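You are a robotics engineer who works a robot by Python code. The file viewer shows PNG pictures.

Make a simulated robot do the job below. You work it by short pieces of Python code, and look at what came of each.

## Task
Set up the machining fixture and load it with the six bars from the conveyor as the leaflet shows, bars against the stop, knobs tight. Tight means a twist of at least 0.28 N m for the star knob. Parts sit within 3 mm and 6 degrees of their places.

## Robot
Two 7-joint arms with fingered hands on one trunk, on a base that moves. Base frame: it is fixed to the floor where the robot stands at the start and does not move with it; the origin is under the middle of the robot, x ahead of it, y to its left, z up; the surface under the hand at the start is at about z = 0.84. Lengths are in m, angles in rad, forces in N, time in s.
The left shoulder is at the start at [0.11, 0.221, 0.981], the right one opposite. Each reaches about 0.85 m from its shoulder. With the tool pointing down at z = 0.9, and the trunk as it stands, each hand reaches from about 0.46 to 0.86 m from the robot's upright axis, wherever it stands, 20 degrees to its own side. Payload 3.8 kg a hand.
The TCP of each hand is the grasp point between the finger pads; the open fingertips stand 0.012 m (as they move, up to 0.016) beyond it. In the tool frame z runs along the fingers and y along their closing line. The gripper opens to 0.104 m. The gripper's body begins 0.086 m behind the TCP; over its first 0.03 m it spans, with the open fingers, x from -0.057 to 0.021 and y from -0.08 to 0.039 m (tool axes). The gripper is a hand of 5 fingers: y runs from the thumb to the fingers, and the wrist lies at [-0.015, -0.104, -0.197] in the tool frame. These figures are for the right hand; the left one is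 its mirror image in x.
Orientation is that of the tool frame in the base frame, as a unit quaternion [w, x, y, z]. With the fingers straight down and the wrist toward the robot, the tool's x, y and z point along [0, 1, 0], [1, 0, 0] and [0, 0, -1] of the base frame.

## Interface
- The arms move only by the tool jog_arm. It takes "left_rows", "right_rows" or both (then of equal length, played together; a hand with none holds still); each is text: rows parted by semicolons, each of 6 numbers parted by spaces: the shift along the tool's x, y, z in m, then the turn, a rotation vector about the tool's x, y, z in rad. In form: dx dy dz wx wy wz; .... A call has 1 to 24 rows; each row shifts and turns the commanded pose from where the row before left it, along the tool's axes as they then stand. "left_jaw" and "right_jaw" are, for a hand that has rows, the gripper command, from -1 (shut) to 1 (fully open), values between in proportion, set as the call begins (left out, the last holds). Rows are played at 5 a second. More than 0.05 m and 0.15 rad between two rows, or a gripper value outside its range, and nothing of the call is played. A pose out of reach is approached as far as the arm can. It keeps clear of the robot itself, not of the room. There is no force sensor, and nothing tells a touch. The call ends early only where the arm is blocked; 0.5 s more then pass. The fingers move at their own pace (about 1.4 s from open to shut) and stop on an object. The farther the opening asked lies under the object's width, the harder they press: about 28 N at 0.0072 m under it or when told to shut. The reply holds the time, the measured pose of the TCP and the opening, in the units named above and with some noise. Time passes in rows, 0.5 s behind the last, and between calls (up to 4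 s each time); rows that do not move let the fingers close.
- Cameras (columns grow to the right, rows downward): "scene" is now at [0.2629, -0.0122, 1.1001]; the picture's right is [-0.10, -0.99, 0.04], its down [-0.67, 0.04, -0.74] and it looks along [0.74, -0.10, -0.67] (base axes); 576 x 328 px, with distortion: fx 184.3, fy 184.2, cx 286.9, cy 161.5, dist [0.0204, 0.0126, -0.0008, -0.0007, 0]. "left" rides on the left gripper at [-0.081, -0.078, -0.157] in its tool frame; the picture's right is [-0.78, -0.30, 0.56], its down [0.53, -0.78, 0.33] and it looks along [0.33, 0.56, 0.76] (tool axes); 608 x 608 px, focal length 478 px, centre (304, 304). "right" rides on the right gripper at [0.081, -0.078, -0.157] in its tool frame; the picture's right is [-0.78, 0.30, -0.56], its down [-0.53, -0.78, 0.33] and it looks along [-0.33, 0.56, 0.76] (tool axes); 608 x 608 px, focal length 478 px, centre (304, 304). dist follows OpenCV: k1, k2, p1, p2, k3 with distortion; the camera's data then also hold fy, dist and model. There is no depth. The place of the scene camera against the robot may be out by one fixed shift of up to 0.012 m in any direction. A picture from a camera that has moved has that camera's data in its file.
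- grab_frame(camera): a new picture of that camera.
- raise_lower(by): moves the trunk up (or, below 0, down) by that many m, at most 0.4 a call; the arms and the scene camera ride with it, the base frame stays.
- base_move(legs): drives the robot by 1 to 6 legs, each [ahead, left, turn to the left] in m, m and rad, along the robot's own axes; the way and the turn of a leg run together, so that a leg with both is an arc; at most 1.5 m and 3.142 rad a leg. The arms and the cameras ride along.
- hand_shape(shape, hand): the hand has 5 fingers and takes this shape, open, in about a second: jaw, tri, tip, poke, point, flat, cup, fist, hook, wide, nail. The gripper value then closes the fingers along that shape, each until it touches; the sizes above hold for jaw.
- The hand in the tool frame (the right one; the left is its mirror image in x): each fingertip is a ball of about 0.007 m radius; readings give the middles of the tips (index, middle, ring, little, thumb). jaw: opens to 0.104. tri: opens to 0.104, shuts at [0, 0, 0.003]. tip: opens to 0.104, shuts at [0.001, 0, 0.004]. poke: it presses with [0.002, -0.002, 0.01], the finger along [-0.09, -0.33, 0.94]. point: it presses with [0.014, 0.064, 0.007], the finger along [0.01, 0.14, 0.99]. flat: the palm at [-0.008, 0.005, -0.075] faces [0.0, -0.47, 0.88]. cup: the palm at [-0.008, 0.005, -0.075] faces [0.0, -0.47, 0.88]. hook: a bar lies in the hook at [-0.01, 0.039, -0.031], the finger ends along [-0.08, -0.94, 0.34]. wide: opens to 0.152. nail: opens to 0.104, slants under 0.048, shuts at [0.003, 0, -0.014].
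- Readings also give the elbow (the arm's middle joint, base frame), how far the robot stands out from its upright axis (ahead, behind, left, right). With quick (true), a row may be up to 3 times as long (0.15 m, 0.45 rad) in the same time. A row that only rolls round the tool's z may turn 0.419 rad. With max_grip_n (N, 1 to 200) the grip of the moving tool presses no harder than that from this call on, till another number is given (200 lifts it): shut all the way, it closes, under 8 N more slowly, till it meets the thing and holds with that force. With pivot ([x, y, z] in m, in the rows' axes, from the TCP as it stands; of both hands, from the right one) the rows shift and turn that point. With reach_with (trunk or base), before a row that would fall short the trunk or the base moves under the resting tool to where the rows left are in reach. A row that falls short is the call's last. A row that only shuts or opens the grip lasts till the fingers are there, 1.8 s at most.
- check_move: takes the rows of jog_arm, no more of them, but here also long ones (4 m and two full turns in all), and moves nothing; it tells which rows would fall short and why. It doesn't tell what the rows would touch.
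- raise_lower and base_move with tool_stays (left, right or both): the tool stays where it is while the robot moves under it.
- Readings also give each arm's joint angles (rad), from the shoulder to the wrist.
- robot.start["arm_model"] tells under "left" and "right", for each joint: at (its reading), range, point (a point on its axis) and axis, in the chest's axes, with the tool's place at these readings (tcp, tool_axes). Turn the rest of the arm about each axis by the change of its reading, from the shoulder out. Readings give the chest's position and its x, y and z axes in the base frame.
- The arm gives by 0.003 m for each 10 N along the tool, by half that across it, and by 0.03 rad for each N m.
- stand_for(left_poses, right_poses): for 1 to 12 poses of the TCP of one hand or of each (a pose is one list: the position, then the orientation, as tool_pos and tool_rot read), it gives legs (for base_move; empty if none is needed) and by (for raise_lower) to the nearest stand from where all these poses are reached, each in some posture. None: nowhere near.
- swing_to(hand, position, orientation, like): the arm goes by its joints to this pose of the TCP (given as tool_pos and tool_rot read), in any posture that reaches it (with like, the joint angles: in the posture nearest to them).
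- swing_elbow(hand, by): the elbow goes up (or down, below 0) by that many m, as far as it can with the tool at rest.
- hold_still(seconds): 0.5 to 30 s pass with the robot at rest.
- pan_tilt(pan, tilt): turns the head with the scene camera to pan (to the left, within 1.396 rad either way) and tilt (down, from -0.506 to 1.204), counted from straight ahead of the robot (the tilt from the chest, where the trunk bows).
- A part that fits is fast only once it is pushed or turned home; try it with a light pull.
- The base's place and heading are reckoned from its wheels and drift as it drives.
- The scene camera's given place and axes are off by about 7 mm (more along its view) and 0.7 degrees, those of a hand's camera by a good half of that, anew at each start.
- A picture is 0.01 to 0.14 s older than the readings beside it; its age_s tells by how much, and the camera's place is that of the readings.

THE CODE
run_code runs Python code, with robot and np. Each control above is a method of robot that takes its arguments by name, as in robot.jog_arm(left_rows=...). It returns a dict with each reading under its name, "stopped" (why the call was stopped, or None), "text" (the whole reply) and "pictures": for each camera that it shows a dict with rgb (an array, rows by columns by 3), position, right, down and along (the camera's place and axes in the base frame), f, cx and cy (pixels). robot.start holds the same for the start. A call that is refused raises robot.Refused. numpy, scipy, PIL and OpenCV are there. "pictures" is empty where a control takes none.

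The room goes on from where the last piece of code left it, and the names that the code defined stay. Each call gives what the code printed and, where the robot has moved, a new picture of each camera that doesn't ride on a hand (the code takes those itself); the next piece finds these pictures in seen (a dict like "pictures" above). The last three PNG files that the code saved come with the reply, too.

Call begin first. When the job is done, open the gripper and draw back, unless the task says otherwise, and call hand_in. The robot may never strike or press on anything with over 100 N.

Request:
begin()

```text
The code runs in /workdir/runs/start0.
clock: 0.0
left_tool_pos: [0.5343, 0.16, 1.1432]
left_tool_rot: [0.0, 0.707, 0.707, -0.001]
left_finger_gap: 0.1037
left_shape: jaw
left_fingertips: [[-0.0055, 0.058, 0.0032], [0.0107, 0.059, 0.0036], [0.0277, 0.0599, -0.0003], [0.0431, 0.0576, -0.0184], [0.0003, -0.0594, 0.002]]
left_joint angles: [2.353, 0.635, -0.986, 1.555, 1.365, -2.011, 0.82]
left_elbow: [0.3314, 0.373, 1.0962]
right_tool_pos: [0.4445, -0.3508, 1.2098]
right_tool_rot: [-0.001, 0.707, 0.708, -0.001]
right_finger_gap: 0.1037
right_shape: jaw
right_fingertips: [[0.0059, 0.0579, 0.0028], [-0.0107, 0.059, 0.0045], [-0.0284, 0.0591, -0.0001], [-0.0426, 0.0572, -0.0184], [-0.0002, -0.0594, 0.0018]]
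right_joint angles: [2.908, 1.052, -1.435, 1.438, 1.689, -2.011, 0.422]
right_elbow: [0.1998, -0.4591, 1.1231]
trunk travel left (down, up): [-0.084, 0.372]
robot x, y, heading: [-0.0016, 0.0037, 0.001]
stands out: [0.611, 0.316, 0.454, 0.525]
chest position: [0.0724, -0.001, 0.9943]
chest axes: [[0.9357, 0.0, -0.3527], [0.0, 1.0, 0.0], [0.3527, 0.0, 0.9357]]
head pan, tilt: [-0.11, 0.375]
at 0 s; pictures: scene
```

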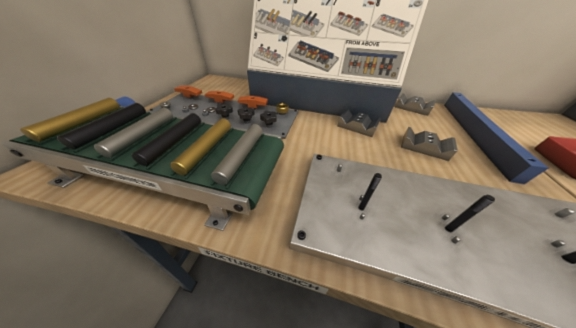

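```python
import numpy as np, json
from PIL import Image
print({k:v for k,v in robot.start.items() if k not in('pictures','text')})
print(dir(robot))
for c in ['left','right','scene']:
    r=robot.grab_frame(camera=c)
    p=r['pictures'][c]
    print({k:v for k,v in p.items() if k!='rgb'})
    im=Image.fromarray(p['rgb'])
    if c=='scene': im=im.resize((1728,984),Image.LANCZOS)
    im.save(c+'.png')
```

```text
{'stopped': None, 'clock': 0.0, 'left_tool_pos': [0.5343, 0.16, 1.1432], 'left_tool_rot': [0.0, 0.707, 0.707, -0.001], 'left_finger_gap': 0.1037, 'left_shape': 'jaw', 'left_fingertips': [[-0.0055, 0.058, 0.0032], [0.0107, 0.059, 0.0036], [0.0277, 0.0599, -0.0003], [0.0431, 0.0576, -0.0184], [0.0003, -0.0594, 0.002]], 'left_joint angles': [2.353, 0.635, -0.986, 1.555, 1.365, -2.011, 0.82], 'left_elbow': [0.3314, 0.373, 1.0962], 'right_tool_pos': [0.4445, -0.3508, 1.2098], 'right_tool_rot': [-0.001, 0.707, 0.708, -0.001], 'right_finger_gap': 0.1037, 'right_shape': 'jaw', 'right_fingertips': [[0.0059, 0.0579, 0.0028], [-0.0107, 0.059, 0.0045], [-0.0284, 0.0591, -0.0001], [-0.0426, 0.0572, -0.0184], [-0.0002, -0.0594, 0.0018]], 'right_joint angles': [2.908, 1.052, -1.435, 1.438, 1.689, -2.011, 0.422], 'right_elbow': [0.1998, -0.4591, 1.1231], 'trunk travel left (down, up)': [-0.084, 0.372], 'robot x, y, heading': [-0.0016, 0.0037, 0.001], 'stands out': [0.611, 0.316, 0.454, 0.525], 'chest position': [0.0724, -0.001, 0.9943], 'chest axes': [[0.9357, 0.0, -0.3527], [0.0, 1.0, 0.0], [0.3527, 0.0, 0.9357]], 'head pan, tilt': [-0.11, 0.375], 'arm_model': {'left': {'at': [2.35323, 0.63565, -0.98663, 1.55491, 1.36485, -2.0101, 0.82013], 'range': [[-1.15192, 2.96706], [-0.40143, 2.56563], [-2.56563, 2.56563], [0.03491, 2.51327], [-2.86234, 2.86234], [-2.00713, 2.00713], [-3.00197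, 3.00197]], 'point': [[0.0396, 0.1521, 0.0002], [0.0396, 0.2211, 0.0001], [0.0896, 0.2732, 0.0499], [0.2051, 0.3747, 0.1878], [0.2189, 0.3231, 0.2828], [0.2125, 0.1755, 0.4499], [0.259, 0.1755, 0.4205]], 'axis': [[0.0, -1.0, 0.0], [-0.7052, 0.0, 0.709], [-0.5705, -0.5937, -0.5675], [0.8204, -0.4439, -0.3605], [0.0288, 0.6617, -0.7492], [-0.3913, -0.6823, -0.6176], [-0.8448, 0.0, 0.5351]], 'slides': [False, False, False, False, False, False, False], 'tcp': [0.3798, 0.1605, 0.3022], 'tool_axes': [[0.0, 1.0, -0.0001], [0.9358, 0.0001, 0.3526], [0.3526, -0.0001, -0.9358]]}, 'right': {'at': [2.90737, 1.05191, -1.43536, 1.43763, 1.68861, -2.0101, 0.42272], 'range': [[-1.15192, 2.96706], [-0.40143, 2.56563], [-2.56563, 2.56563], [0.03491, 2.51327], [-2.86234, 2.86234], [-2.00713, 2.00713], [-3.00197, 3.00197]], 'point': [[0.0396, -0.152, 0.0002], [0.0396, -0.2211, 0.0002], [0.0497, -0.2971, 0.0424], [0.0752, -0.4601, 0.1667], [0.087, -0.4485, 0.2745], [0.1054, -0.3656, 0.4807], [0.1519, -0.3655, 0.4513]], 'axis': [[0.0, -1.0, 0.0], [0.9728, 0.0, -0.2318], [0.115, -0.8683, 0.4825], [-0.991, -0.0669, 0.1157], [0.0828, 0.3717, 0.9246], [0.2207, -0.9116, 0.3467], [0.8444, 0.0006, -0.5358]], 'slides': [False, False, False, False, False, False, False], 'tcp': [0.2726, -0.3505, 0.3329], 'tool_axes': [[-0.001, 1.0, -0.0004], [0.936, 0.001, 0.3519], [0.3519, 0.0, -0.936]]}}}
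['Refused', '__class__', '__delattr__', '__dict__', '__dir__', '__doc__', '__eq__', '__firstlineno__', '__format__', '__ge__', '__getattr__', '__getattribute__', '__getstate__', '__gt__', '__hash__', '__init__', '__init_subclass__', '__le__', '__lt__', '__module__', '__ne__', '__new__', '__reduce__', '__reduce_ex__', '__repr__', '__setattr__', '__sizeof__', '__static_attributes__', '__str__', '__subclasshook__', '__weakref__', '_answer', '_n', 'start']
{'position': array([0.4574, 0.0782, 1.3016]), 'right': array([-0.296 , -0.7767, -0.556 ]), 'down': array([-0.7773,  0.5342, -0.3324]), 'along': array([ 0.5551,  0.3337, -0.7619]), 'f': 477.9, 'cx': 304.0, 'cy': 304.0, 'age_s': 0.027}
{'position': array([ 0.3679, -0.2687,  1.3659]), 'right': array([ 0.2967, -0.7759,  0.5566]), 'down': array([-0.7776, -0.5347, -0.3309]), 'along': array([ 0.5544, -0.3346, -0.762 ]), 'f': 477.9, 'cx': 304.0, 'cy': 304.0, 'age_s': 0.053}
{'position': array([ 0.2629, -0.0122,  1.1001]), 'right': array([-0.1019, -0.994 ,  0.0384]), 'down': array([-0.6688,  0.0399, -0.7423]), 'along': array([ 0.7364, -0.1013, -0.6689]), 'f': 184.3, 'cx': 286.9, 'cy': 161.5, 'fy': 184.2, 'dist': array([ 0.0204,  0.0126, -0.0008, -0.0007,  0.    ]), 'model': 'radial', 'age_s': 0.028}
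at 0 s; pictures: left.png, right.png, scene.png
```

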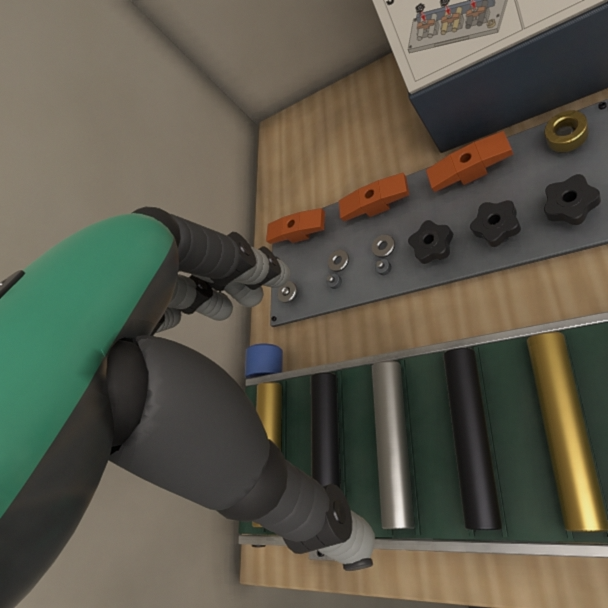

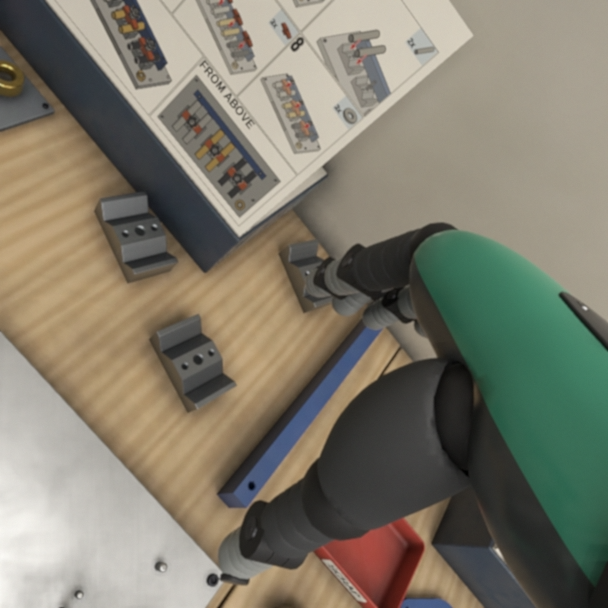

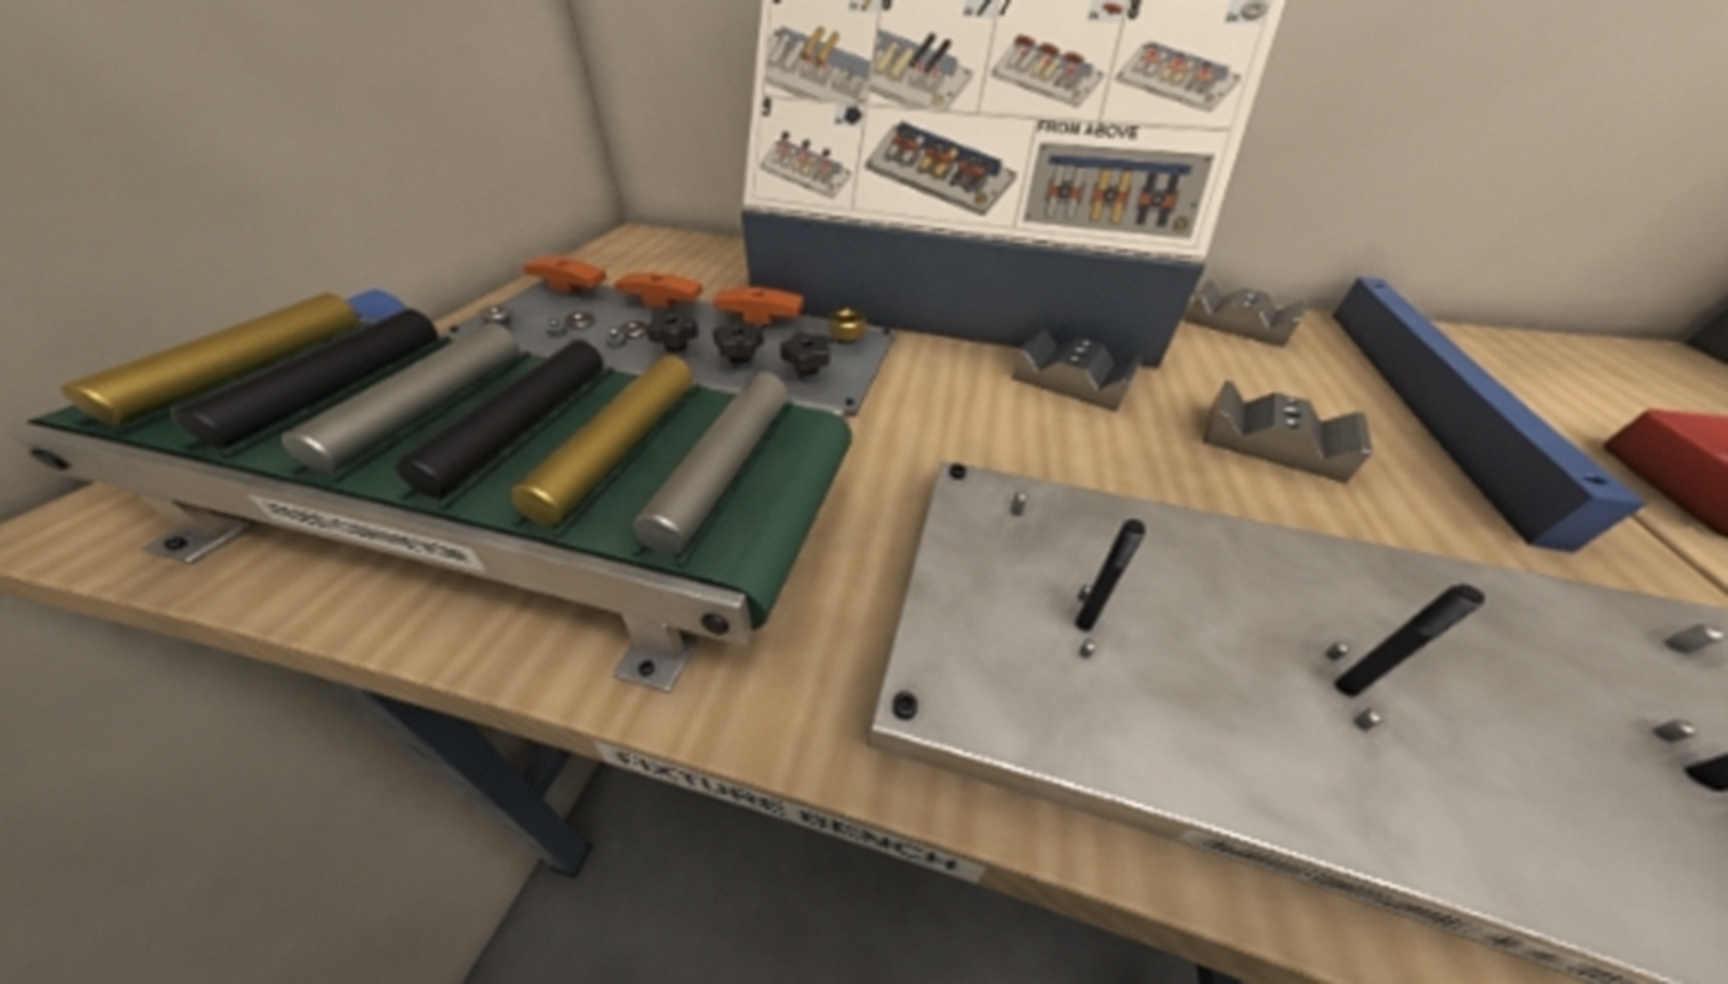

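```python
import cv2, pickle, os
from scipy.spatial.transform import Rotation as Rot
np.set_printoptions(precision=4,suppress=True,linewidth=150)
LAST={}
def upd(r):
    for k,v in r.items():
        if k not in('pictures','text'): LAST[k]=v
    if r.get('stopped'): print('STOPPED:',r['stopped'])
    return r
upd(robot.start)
PICS={}
def grab(c,name=None,scale=None,save=True):
    r=upd(robot.grab_frame(camera=c)); p=dict(r['pictures'][c]); p['state']=dict(LAST); p['cam']=c
    name=name or c
    PICS[name]=p
    if save:
        im=Image.fromarray(p['rgb'])
        s=scale or (2.5 if c=='scene' else 1.5)
        im.resize((int(im.width*s),int(im.height*s)),Image.LANCZOS).save(name+'.png')
    return p
for i,(pan,tilt) in enumerate([(0.0,-0.1),(-0.7,0.45),(0.6,0.4)]):
    r=upd(robot.pan_tilt(pan=pan,tilt=tilt))
    grab('scene','s%d'%i)
print(r['text'])
```

```text
clock: 4.7
left_tool_pos: [0.5343, 0.16, 1.1432]
left_tool_rot: [0.0, 0.707, 0.707, -0.001]
left_finger_gap: 0.1037
left_shape: jaw
left_fingertips: [[-0.0055, 0.058, 0.0032], [0.0107, 0.059, 0.0036], [0.0277, 0.0599, -0.0003], [0.0431, 0.0576, -0.0184], [0.0003, -0.0594, 0.002]]
left_joint angles: [2.353, 0.635, -0.986, 1.555, 1.365, -2.011, 0.82]
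left_elbow: [0.3314, 0.373, 1.0962]
right_tool_pos: [0.4445, -0.3508, 1.2098]
right_tool_rot: [-0.001, 0.707, 0.708, -0.001]
right_finger_gap: 0.1037
right_shape: jaw
right_fingertips: [[0.0059, 0.0579, 0.0028], [-0.0107, 0.059, 0.0045], [-0.0284, 0.0591, -0.0001], [-0.0426, 0.0572, -0.0184], [-0.0002, -0.0594, 0.0018]]
right_joint angles: [2.908, 1.052, -1.435, 1.438, 1.689, -2.011, 0.422]
right_elbow: [0.1998, -0.4591, 1.1231]
trunk travel left (down, up): [-0.084, 0.372]
robot x, y, heading: [-0.0016, 0.0037, 0.001]
stands out: [0.611, 0.316, 0.454, 0.525]
chest position: [0.0724, -0.001, 0.9943]
chest axes: [[0.9358, 0.0, -0.3527], [0.0, 1.0, 0.0001], [0.3527, 0.0, 0.9358]]
head pan, tilt: [0.602, 0.4]
at 5 s; pictures: scene, s0.png, s1.png, s2.png
```

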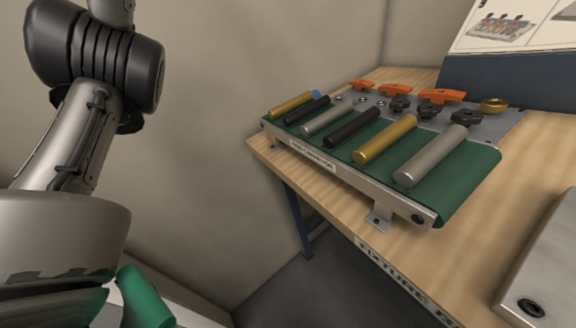

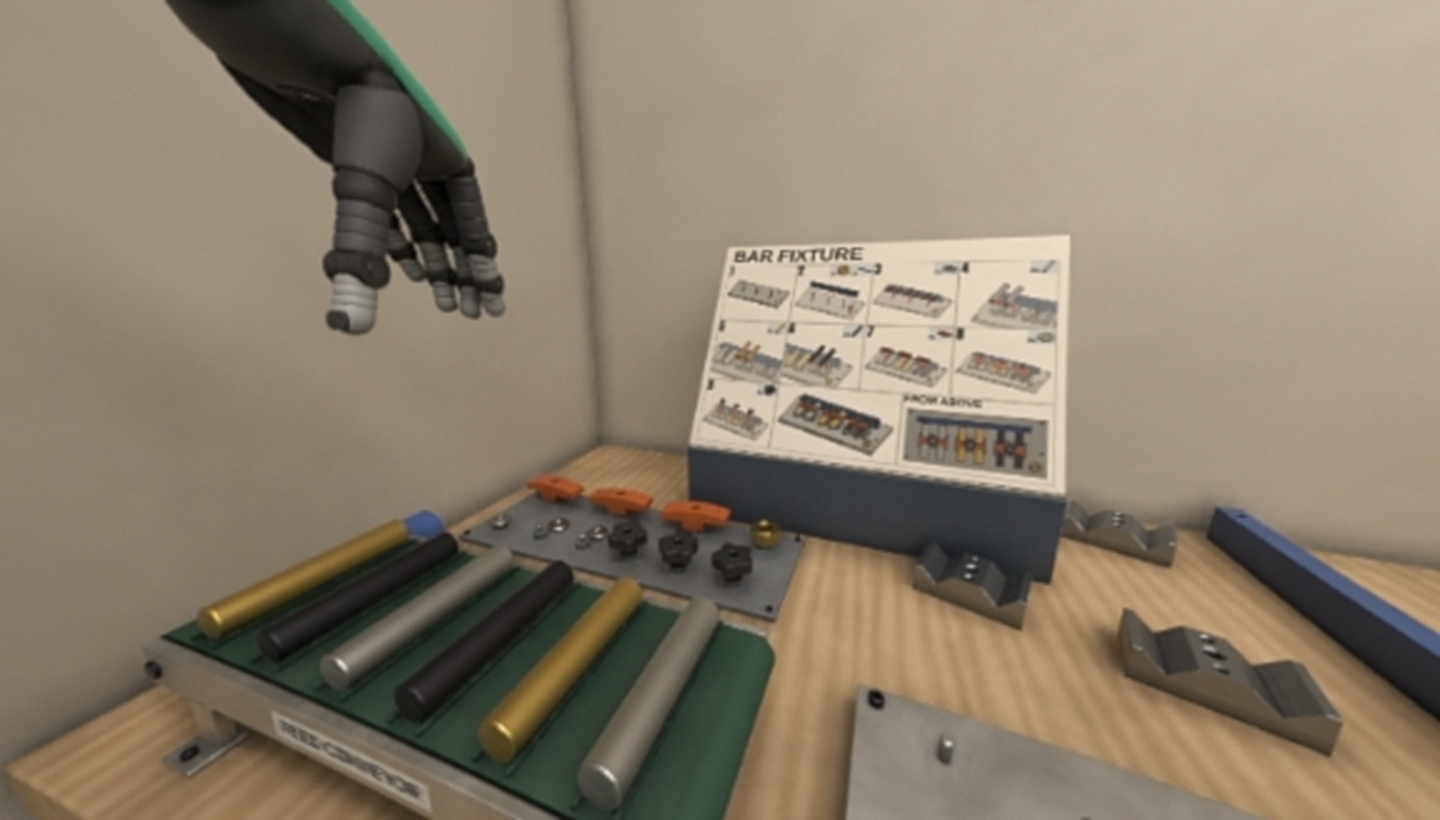

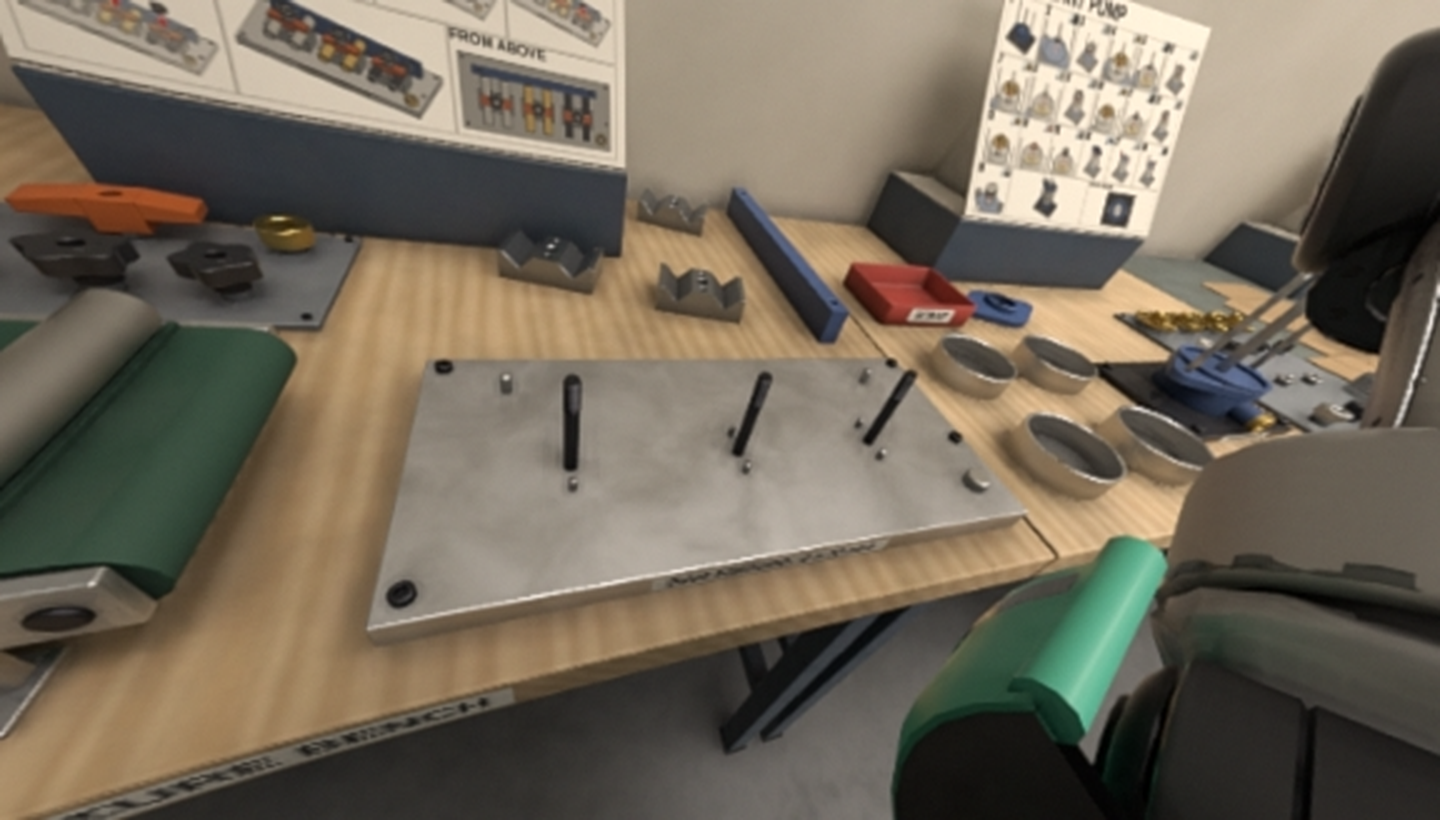

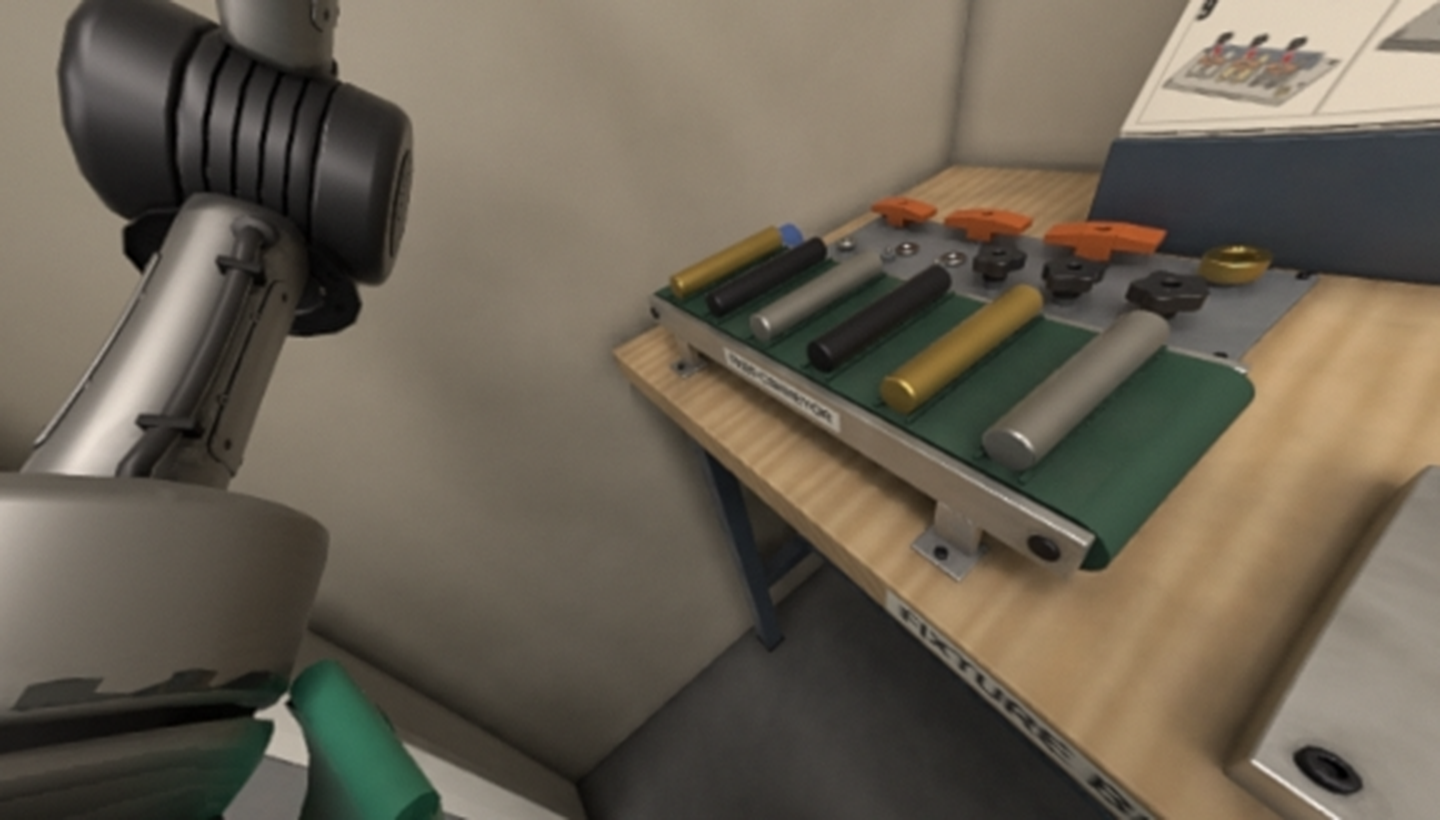

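```python
def camR(p): 
    R=np.stack([p['right'],p['down'],p['along']],1).astype(float)
    U,_,Vt=np.linalg.svd(R); return U@Vt
def Kmat(p): return np.array([[p['f'],0,p['cx']],[0,p.get('fy',p['f']),p['cy']],[0,0,1.]])
def ray(p,u,v):
    if 'dist' in p:
        n=cv2.undistortPoints(np.array([[[u,v]]],float),Kmat(p),np.array(p['dist'],float))[0,0]
    else: n=[(u-p['cx'])/p['f'],(v-p['cy'])/p['f']]
    d=camR(p)@np.array([n[0],n[1],1.]); return np.array(p['position'],float),d/np.linalg.norm(d)
def onz(p,u,v,z):
    o,d=ray(p,u,v); return o+d*(z-o[2])/d[2]
def proj(p,X):
    X=np.atleast_2d(np.array(X,float)); c=(X-p['position'])@camR(p)
    if 'dist' in p:
        uv,_=cv2.projectPoints(c,np.zeros(3),np.zeros(3),Kmat(p),np.array(p['dist'],float)); return uv[:,0]
    return c[:,:2]/c[:,2:]*p['f']+[p['cx'],p['cy']]
def tri(obs):
    A=np.zeros((3,3));b=np.zeros(3);rs=[]
    for p,u,v in obs:
        o,d=ray(p,u,v);M=np.eye(3)-np.outer(d,d);A+=M;b+=M@o;rs.append((o,M))
    X=np.linalg.solve(A,b); return X,[np.linalg.norm(M@(X-o)) for o,M in rs]
s=PICS['scene']
for n,(u,v) in dict(plateFL=(872,733),plateBL=(942,464),edge1=(0,572),edge2=(985,865),backL=(625,224),stud1=(1085,625),stud2=(1347,687)).items():
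    print(n,onz(s,u/3,v/3,0.84),onz(s,u/3,v/3,0.855))
s=PICS['s1']
for n,(u,v) in dict(plateFL=(368,630),plateBL=(427,361),plateBR=(895,359),plateFR=(1027,513),stud1=(571,467),stud2=(738,453),stud3=(868,441),edge=(1056,555),bar1=(830,342),bar2=(728,213)).items():
    print(n,onz(s,u/2.5,v/2.5,0.84),onz(s,u/2.5,v/2.5,0.855))
print(tri([(PICS['left'],568/1,128/1),(PICS['scene'],847/3,318/3)]))
print(tri([(PICS['right'],212,580),(PICS['s1'],891/2.5,362/2.5)]))
print(tri([(PICS['right'],199,358),(PICS['s1'],703/2.5,279/2.5)]))
```

```text
Traceback (most recent call last):
  File "code3", line 23, in <module>
    s=PICS['scene']
      ~~~~^^^^^^^^^
KeyError: 'scene'
at 5 s; pictures: none, as the robot has not moved
```

```python
PICS['scene']=robot.start['pictures']['scene']
grab('left',save=False);grab('right',save=False)
s=PICS['scene']
for n,(u,v) in dict(plateFL=(872,733),plateBL=(942,464),edge1=(0,572),edge2=(985,865),backL=(625,224),stud1=(1085,625),stud2=(1347,687)).items():
    print(n,onz(s,u/3,v/3,0.84),onz(s,u/3,v/3,0.855))
s=PICS['s1']
for n,(u,v) in dict(plateFL=(368,630),plateBL=(427,361),plateBR=(895,359),plateFR=(1027,513),stud1=(571,467),stud2=(738,453),stud3=(868,441),edge=(1056,555),bar1=(830,342),bar2=(728,213)).items():
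    print(n,onz(s,u/2.5,v/2.5,0.84),onz(s,u/2.5,v/2.5,0.855))
print(tri([(PICS['left'],568/1,128/1),(PICS['scene'],847/3,318/3)]))
print(tri([(PICS['right'],212,580),(PICS['s1'],891/2.5,362/2.5)]))
print(tri([(PICS['right'],199,358),(PICS['s1'],703/2.5,279/2.5)]))
```

```text
plateFL [ 0.3758 -0.0392  0.84  ] [ 0.3693 -0.0376  0.855 ]
plateBL [ 0.5682 -0.114   0.84  ] [ 0.5506 -0.1082  0.855 ]
edge1 [0.5079 0.3991 0.84  ] [0.4937 0.3754 0.855 ]
edge2 [ 0.3206 -0.0781  0.84  ] [ 0.3173 -0.0743  0.855 ]
backL [1.0992 0.2169 0.84  ] [1.0509 0.2037 0.855 ]
stud1 [ 0.4254 -0.1646  0.84  ] [ 0.416  -0.1558  0.855 ]
stud2 [ 0.381  -0.2834  0.84  ] [ 0.3742 -0.2678  0.855 ]
plateFL [ 0.3773 -0.0437  0.84  ] [ 0.3691 -0.0452  0.855 ]
plateBL [ 0.5684 -0.1173  0.84  ] [ 0.5493 -0.1146  0.855 ]
plateBR [ 0.4051 -0.5495  0.84  ] [ 0.3953 -0.5221  0.855 ]
plateFR [ 0.2126 -0.4706  0.84  ] [ 0.2139 -0.4477  0.855 ]
stud1 [ 0.4247 -0.1662  0.84  ] [ 0.4138 -0.1607  0.855 ]
stud2 [ 0.3797 -0.284   0.84  ] [ 0.3714 -0.2718  0.855 ]
stud3 [ 0.3354 -0.4037  0.84  ] [ 0.3296 -0.3846  0.855 ]
edge [ 0.181  -0.4497  0.84  ] [ 0.184 -0.428  0.855]
bar1 [ 0.4601 -0.4938  0.84  ] [ 0.4472 -0.4695  0.855 ]
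bar2 [ 0.792  -0.6101  0.84  ] [ 0.7601 -0.5792  0.855 ]
(array([ 0.7772, -0.0602,  0.8554]), [np.float64(0.0006549752726821389), np.float64(0.0006549752726820823)])
(array([ 0.391 , -0.5048,  0.8591]), [np.float64(0.00015358771043063932), np.float64(0.00015358771043065368)])
(array([ 0.5834, -0.3917,  0.8667]), [np.float64(0.002241160299301766), np.float64(0.0022411602993017915)])
at 5 s; pictures: none, as the robot has not moved
```

```python
AM=robot.start['arm_model']
def q2R(q): return Rot.from_quat([q[1],q[2],q[3],q[0]]).as_matrix()
def R2q(R):
    q=Rot.from_matrix(R).as_quat(); return [float(q[3]),float(q[0]),float(q[1]),float(q[2])]
def rv(v): return Rot.from_rotvec(np.array(v,float)).as_matrix()
def Rz(a): return rv([0,0,a])
def pose(h): return np.array(LAST[h+'_tool_pos'],float),q2R(LAST[h+'_tool_rot'])
def chest(): 
    R=np.array(LAST['chest axes']).T; U,_,Vt=np.linalg.svd(R); return np.array(LAST['chest position'],float),U@Vt
def fk(h,q,full=False):
    m=AM[h];R=np.eye(3);t=np.zeros(3);ax=[];pt=[]
    for i in range(7):
        a=np.array(m['axis'][i]);a=a/np.linalg.norm(a);p=np.array(m['point'][i])
        ax.append(R@a);pt.append(R@p+t)
        Ri=rv(a*(q[i]-m['at'][i])); t=R@(p-Ri@p)+t; R=R@Ri
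    P=R@np.array(m['tcp'])+t; Rt=R@np.array(m['tool_axes']).T
    return (P,Rt,np.array(ax),np.array(pt)) if full else (P,Rt)
for h in ['left','right']:
    P,R=fk(h,LAST[h+'_joint angles']); c,Rc=chest(); print(Rc@P+c,pose(h)[0]); print(Rc@R)
def st():
    for h in['left','right']:
        print(h,LAST[h+'_tool_pos'],LAST[h+'_tool_rot'],'gap',LAST[h+'_finger_gap'],'q',LAST[h+'_joint angles'],'elb',LAST[h+'_elbow'])
    print('base',LAST['robot x, y, heading'],'chest',LAST['chest position'],LAST['chest axes'][0],'trunk',LAST['trunk travel left (down, up)'],'out',LAST['stands out'],'t',LAST['clock'])
r=upd(robot.raise_lower(by=0.2)); st()
upd(robot.pan_tilt(pan=-0.36,tilt=0.6));st()
```

```text
[0.5342 0.1593 1.1431] [0.5343 0.16   1.1432]
[[ 0.0006  1.     -0.0006]
 [ 1.     -0.0006  0.0004]
 [ 0.0004 -0.0006 -1.    ]]
[ 0.4445 -0.3515  1.2098] [ 0.4445 -0.3508  1.2098]
[[-0.002   1.     -0.0008]
 [ 1.      0.0019 -0.0007]
 [-0.0007 -0.0008 -1.    ]]
left [0.5359, 0.1605, 1.3417] [-0.002, 0.707, 0.707, -0.001] gap 0.1037 q [1.845, 0.452, -0.77, 1.361, 1.004, -2.009, 0.614] elb [0.294, 0.3308, 1.2812]
right [0.4463, -0.3504, 1.4087] [0.001, 0.707, 0.707, -0.002] gap 0.1037 q [2.206, 0.937, -1.037, 1.344, 1.4, -2.007, 0.349] elb [0.1876, -0.4398, 1.3231]
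base [-0.0016, 0.0037, 0.001] chest [-0.0059, -0.0002, 1.2112] [0.9968, 0.0, -0.0802] trunk [-0.284, 0.172] out [0.612, 0.316, 0.41, 0.512] t 7.8
left [0.5347, 0.1608, 1.3451] [-0.001, 0.707, 0.707, -0.001] gap 0.1037 q [1.848, 0.452, -0.77, 1.361, 1.004, -2.009, 0.614] elb [0.2947, 0.3299, 1.2818]
right [0.445, -0.3504, 1.4106] [0.001, 0.707, 0.707, -0.001] gap 0.1037 q [2.208, 0.935, -1.037, 1.342, 1.4, -2.009, 0.349] elb [0.1922, -0.4393, 1.3261]
base [-0.0016, 0.0037, 0.001] chest [-0.0064, -0.0002, 1.2113] [0.9968, 0.0, -0.0797] trunk [-0.284, 0.172] out [0.611, 0.316, 0.41, 0.512] t 9.4
at 9 s; pictures: scene
```

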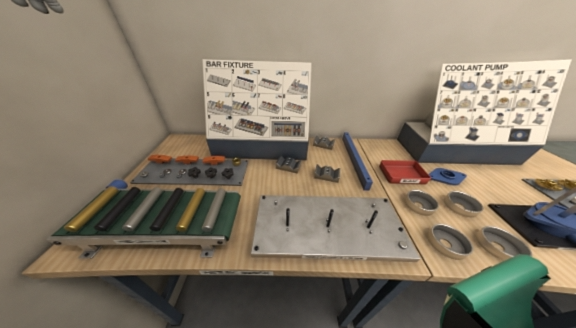

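```python
grab('scene','s3')
for i,(pan,tilt) in enumerate([(1.39,0.7),(-1.39,0.7)]):
    r=upd(robot.pan_tilt(pan=pan,tilt=tilt))
    grab('scene','s%d'%(i+4),scale=2)
r=upd(robot.pan_tilt(pan=0,tilt=0.6))
print(PICS['s3']['position'])
```

```text
[ 0.1324 -0.0372  1.3432]
at 16 s; pictures: scene, s3.png, s4.png, s5.png
```

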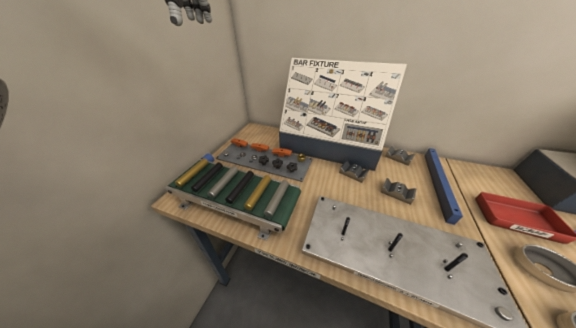

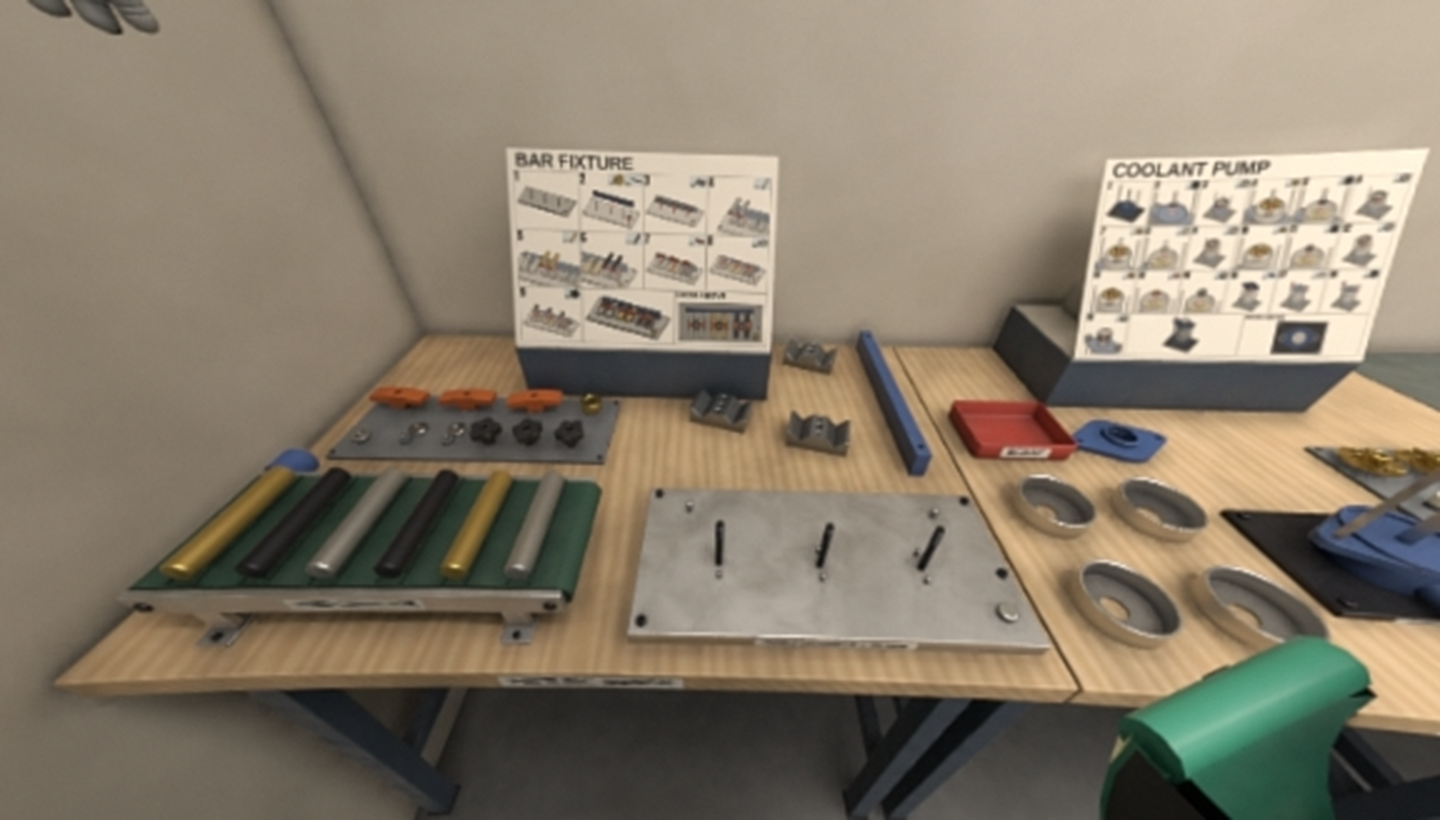

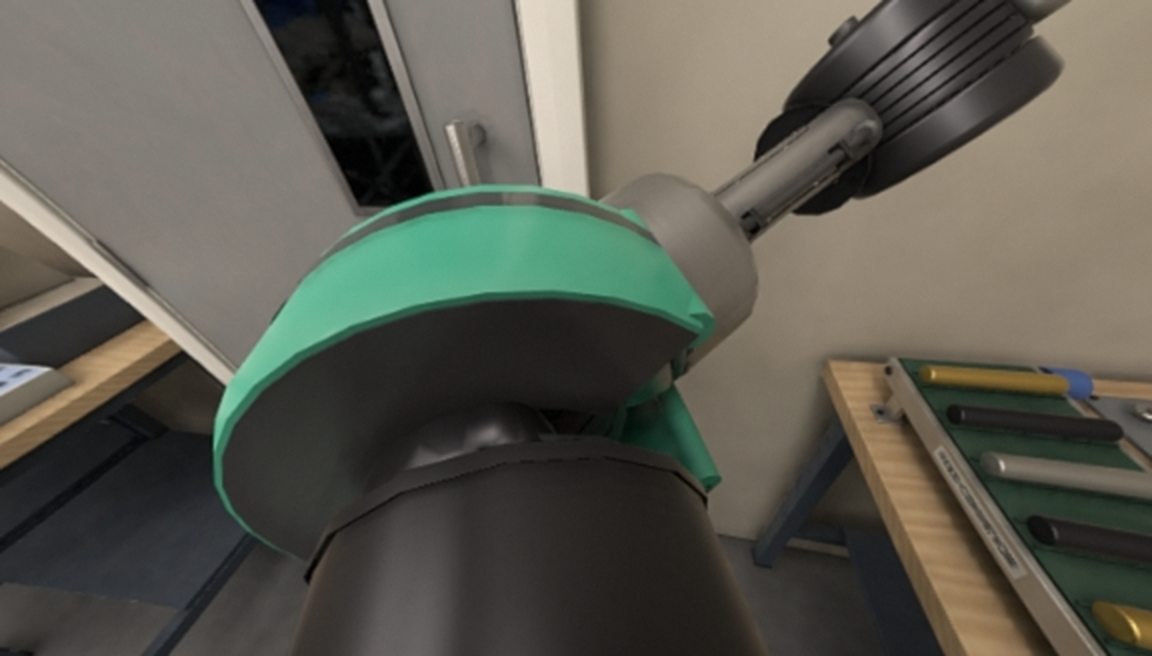

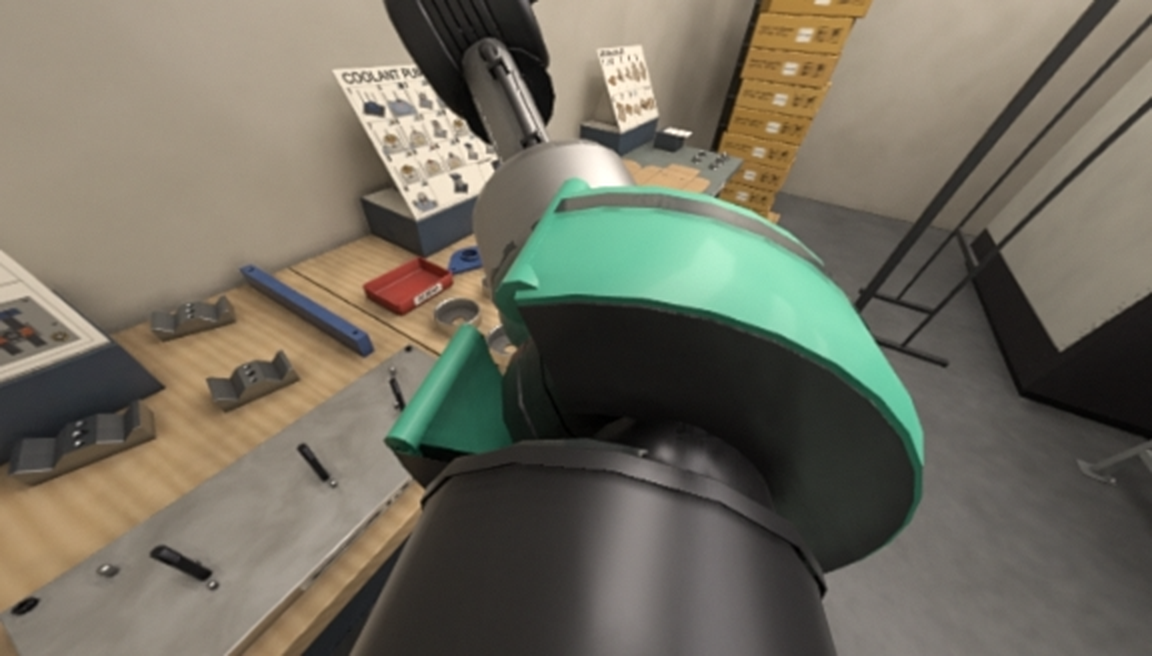

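```python
r=upd(robot.base_move(legs=[[-0.05,0.018,0],[0,0,-0.361]])); st()
grab('scene','s6'); grab('left'); grab('right')
```

```text
left [0.5052, -0.0269, 1.3452] [-0.002, 0.826, 0.564, -0.001] gap 0.1037 q [1.848, 0.452, -0.77, 1.361, 1.004, -2.009, 0.614] elb [0.3468, 0.2183, 1.2821]
right [0.2368, -0.4712, 1.4104] [0.0, 0.825, 0.565, -0.001] gap 0.1038 q [2.21, 0.935, -1.035, 1.339, 1.4, -2.009, 0.349] elb [-0.0363, -0.4604, 1.3248]
base [-0.0523, 0.0172, -0.375] chest [-0.0569, 0.0198, 1.2124] [0.9289, -0.3618, -0.0792] trunk [-0.284, 0.172] out [0.61, 0.381, 0.41, 0.512] t 19.1
at 19 s; pictures: scene, s6.png, left.png, right.png
```

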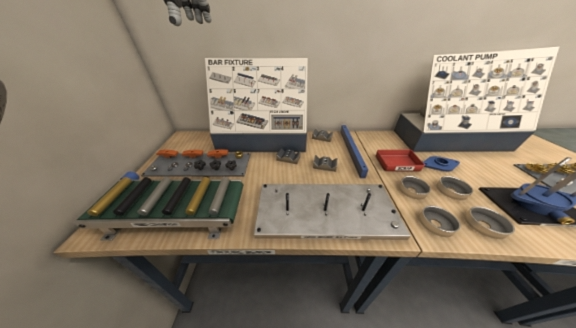

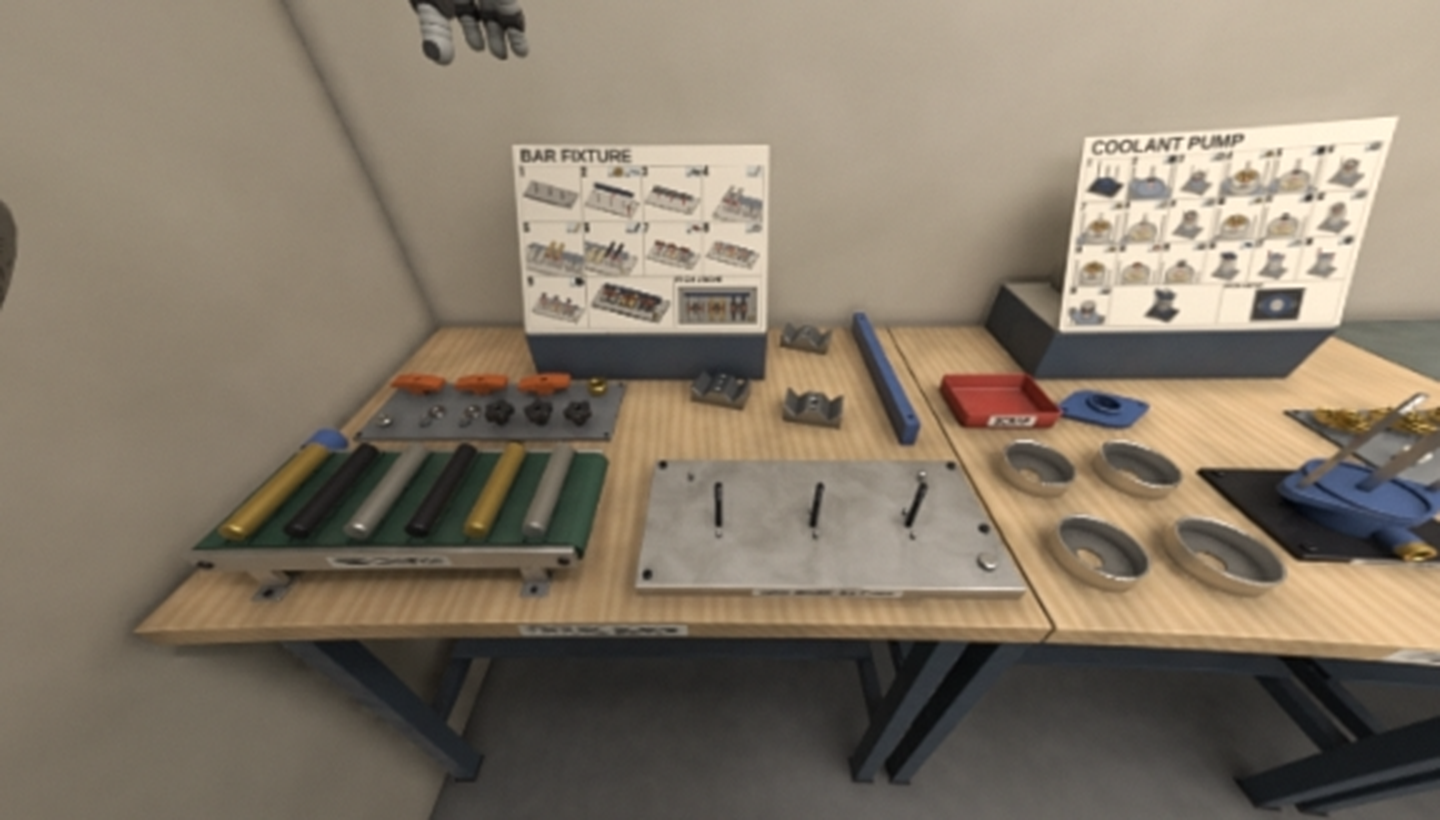

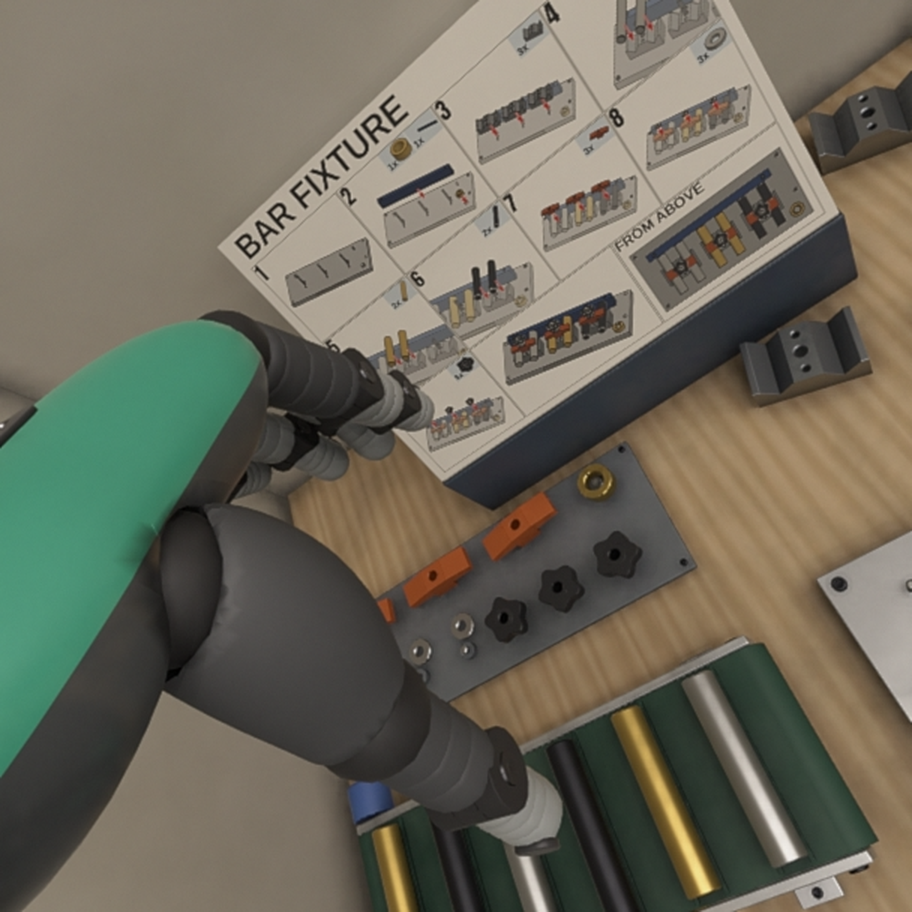

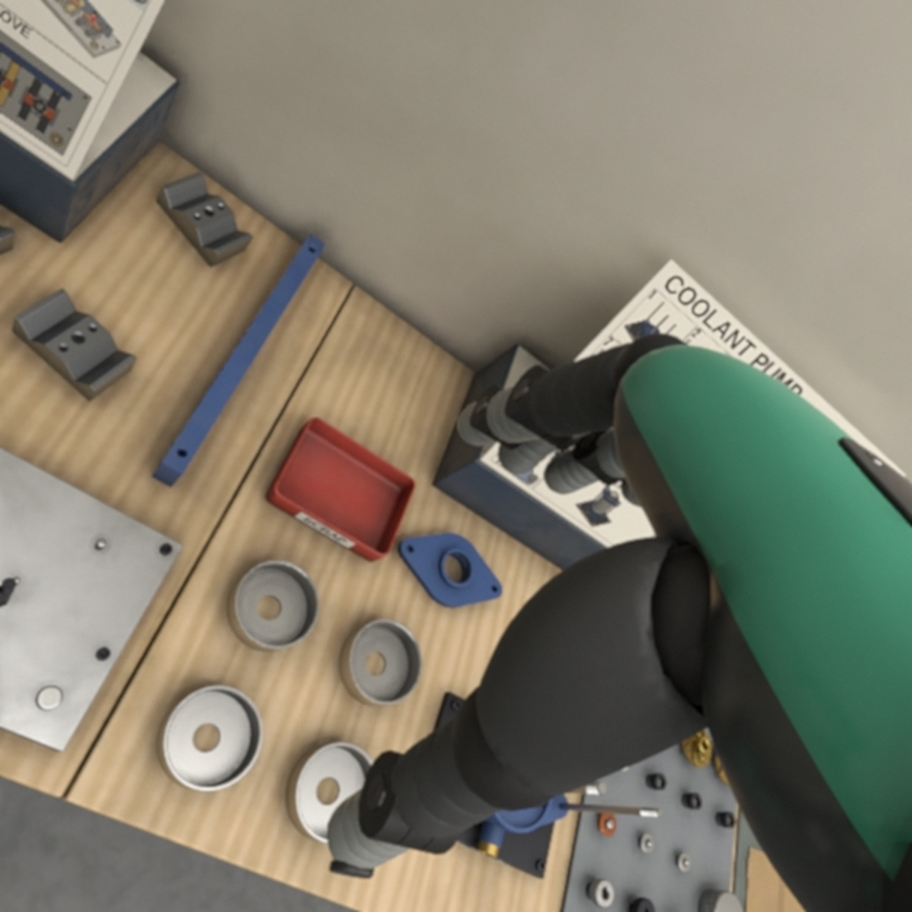

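```python
WO=np.array([-0.0523,0.0172,0.]); WR=Rz(-0.368)
def toW(P): return (np.array(P,float)-WO)@WR
def frW(P): return np.array(P,float)@WR.T+WO
def poseB(h): return np.array(LAST[h+'_tool_pos'],float),q2R(LAST[h+'_tool_rot'])
def pose(h):
    P,R=poseB(h); return toW(P),WR.T@R
def chestW():
    c,R=chest(); return toW(c),WR.T@R
def picW(p):
    q=dict(p); q['raw']={k:np.array(p[k],float) for k in['position','right','down','along']}
    q['position']=toW(p['position'])
    for k in['right','down','along']: q[k]=WR.T@np.array(p[k],float)
    return q
def grab(c,name=None,scale=None,save=True):
    r=upd(robot.grab_frame(camera=c)); p=picW(r['pictures'][c]); p['state']=dict(LAST); p['cam']=c
    if c!='scene': p['tool']=pose(c)
    name=name or c
    PICS[name]=p
    if save:
        im=Image.fromarray(p['rgb'])
        s=scale or (2.5 if c=='scene' else 1.5)
        im.resize((int(im.width*s),int(im.height*s)),Image.LANCZOS).save(name+'.png')
    return p
s=grab('scene','s6',save=False);l=grab('left',save=False);rr=grab('right',save=False)
print('leaf TL',tri([(s,513/2.5,145/2.5),(l,219/1.5,246/1.5)]))
print('leaf BL',tri([(s,526/2.5,333/2.5),(l,444/1.5,484/1.5)]))
print('leaf BR',tri([(s,767/2.5,333/2.5),(l,841/1.5,212/1.5)]))
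print('ring',tri([(s,597/2.5,383/2.5),(l,595/1.5,481/1.5)]))
for n,(u,v) in dict(FL=(136,633),FR=(1053,630),BL=(440,327),BR=(889,328),v1=(720,392),v2=(812,411),v3=(806,341),sb1=(908,440),sb2=(859,327),pFL=(636,592),pFR=(1022,598),st1=(718,526),st2=(814,526),st3=(908,526)).items():
    print(n,onz(s,u/2.5,v/2.5,0.84))
print(pose('left'),pose('right'),chestW())
for k in range(5):
    p=grab('left',save=False); P,R=p['tool']; print(P,R.T@(p['position']-P),(R.T@camR(p)).ravel())
```

```text
leaf TL (array([1.0305, 0.3506, 1.1887]), [np.float64(0.007885126510409467), np.float64(0.007885126510409448)])
leaf BL (array([0.8581, 0.346 , 0.9261]), [np.float64(0.00872428278193896), np.float64(0.008724282781938835)])
leaf BR (array([ 0.8614, -0.0871,  0.9222]), [np.float64(0.0038211592171264294), np.float64(0.0038211592171264394)])
ring (array([0.8053, 0.2203, 0.8539]), [np.float64(0.007093332639686495), np.float64(0.00709333263968637)])
FL [0.3878 0.5986 0.84  ]
FR [ 0.3776 -0.3584  0.84  ]
BL [1.0294 0.5965 0.84  ]
BR [ 1.0246 -0.3756  0.84  ]
v1 [ 0.7972 -0.0065  0.84  ]
v2 [ 0.7434 -0.1628  0.84  ]
v3 [ 0.9718 -0.1875  0.84  ]
sb1 [ 0.6713 -0.3023  0.84  ]
sb2 [ 1.0295 -0.3118  0.84  ]
pFL [0.4187 0.093  0.84  ]
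pFR [ 0.4125 -0.3447  0.84  ]
st1 [ 0.509  -0.0016  0.84  ]
st2 [ 0.5087 -0.127   0.84  ]
st3 [ 0.5088 -0.2492  0.84  ]
(array([0.536 , 0.1594, 1.3452]), array([[ 0.0046,  1.    , -0.0044],
       [ 1.    , -0.0046,  0.0006],
       [ 0.0006, -0.0044, -1.    ]])) (array([ 0.4454, -0.3517,  1.4104]), array([[ 0.0018,  1.    , -0.0011],
       [ 1.    , -0.0018, -0.0016],
       [-0.0017, -0.0011, -1.    ]])) (array([-0.0052,  0.0008,  1.2124]), array([[ 0.9969,  0.0034,  0.0792],
       [-0.0034,  1.    , -0.0003],
       [-0.0792,  0.    ,  0.9969]]))
[0.536  0.1594 1.3452] [-0.0803 -0.0779 -0.1559] [-0.776   0.5344  0.335  -0.2941 -0.7764  0.5574  0.5579  0.3341  0.7597]
[0.536  0.1594 1.3452] [-0.0803 -0.0779 -0.1559] [-0.776   0.5344  0.335  -0.2941 -0.7764  0.5574  0.5579  0.3341  0.7597]
[0.536  0.1594 1.3452] [-0.0803 -0.0779 -0.1559] [-0.776   0.5344  0.335  -0.2941 -0.7764  0.5574  0.5579  0.3341  0.7597]
[0.536  0.1594 1.3452] [-0.0803 -0.0779 -0.1559] [-0.776   0.5344  0.335  -0.2941 -0.7764  0.5574  0.5579  0.3341  0.7597]
[0.536  0.1594 1.3452] [-0.0803 -0.0779 -0.1559] [-0.776   0.5344  0.335  -0.2941 -0.7764  0.5574  0.5579  0.3341  0.7597]
at 19 s; pictures: none, as the robot has not moved
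```

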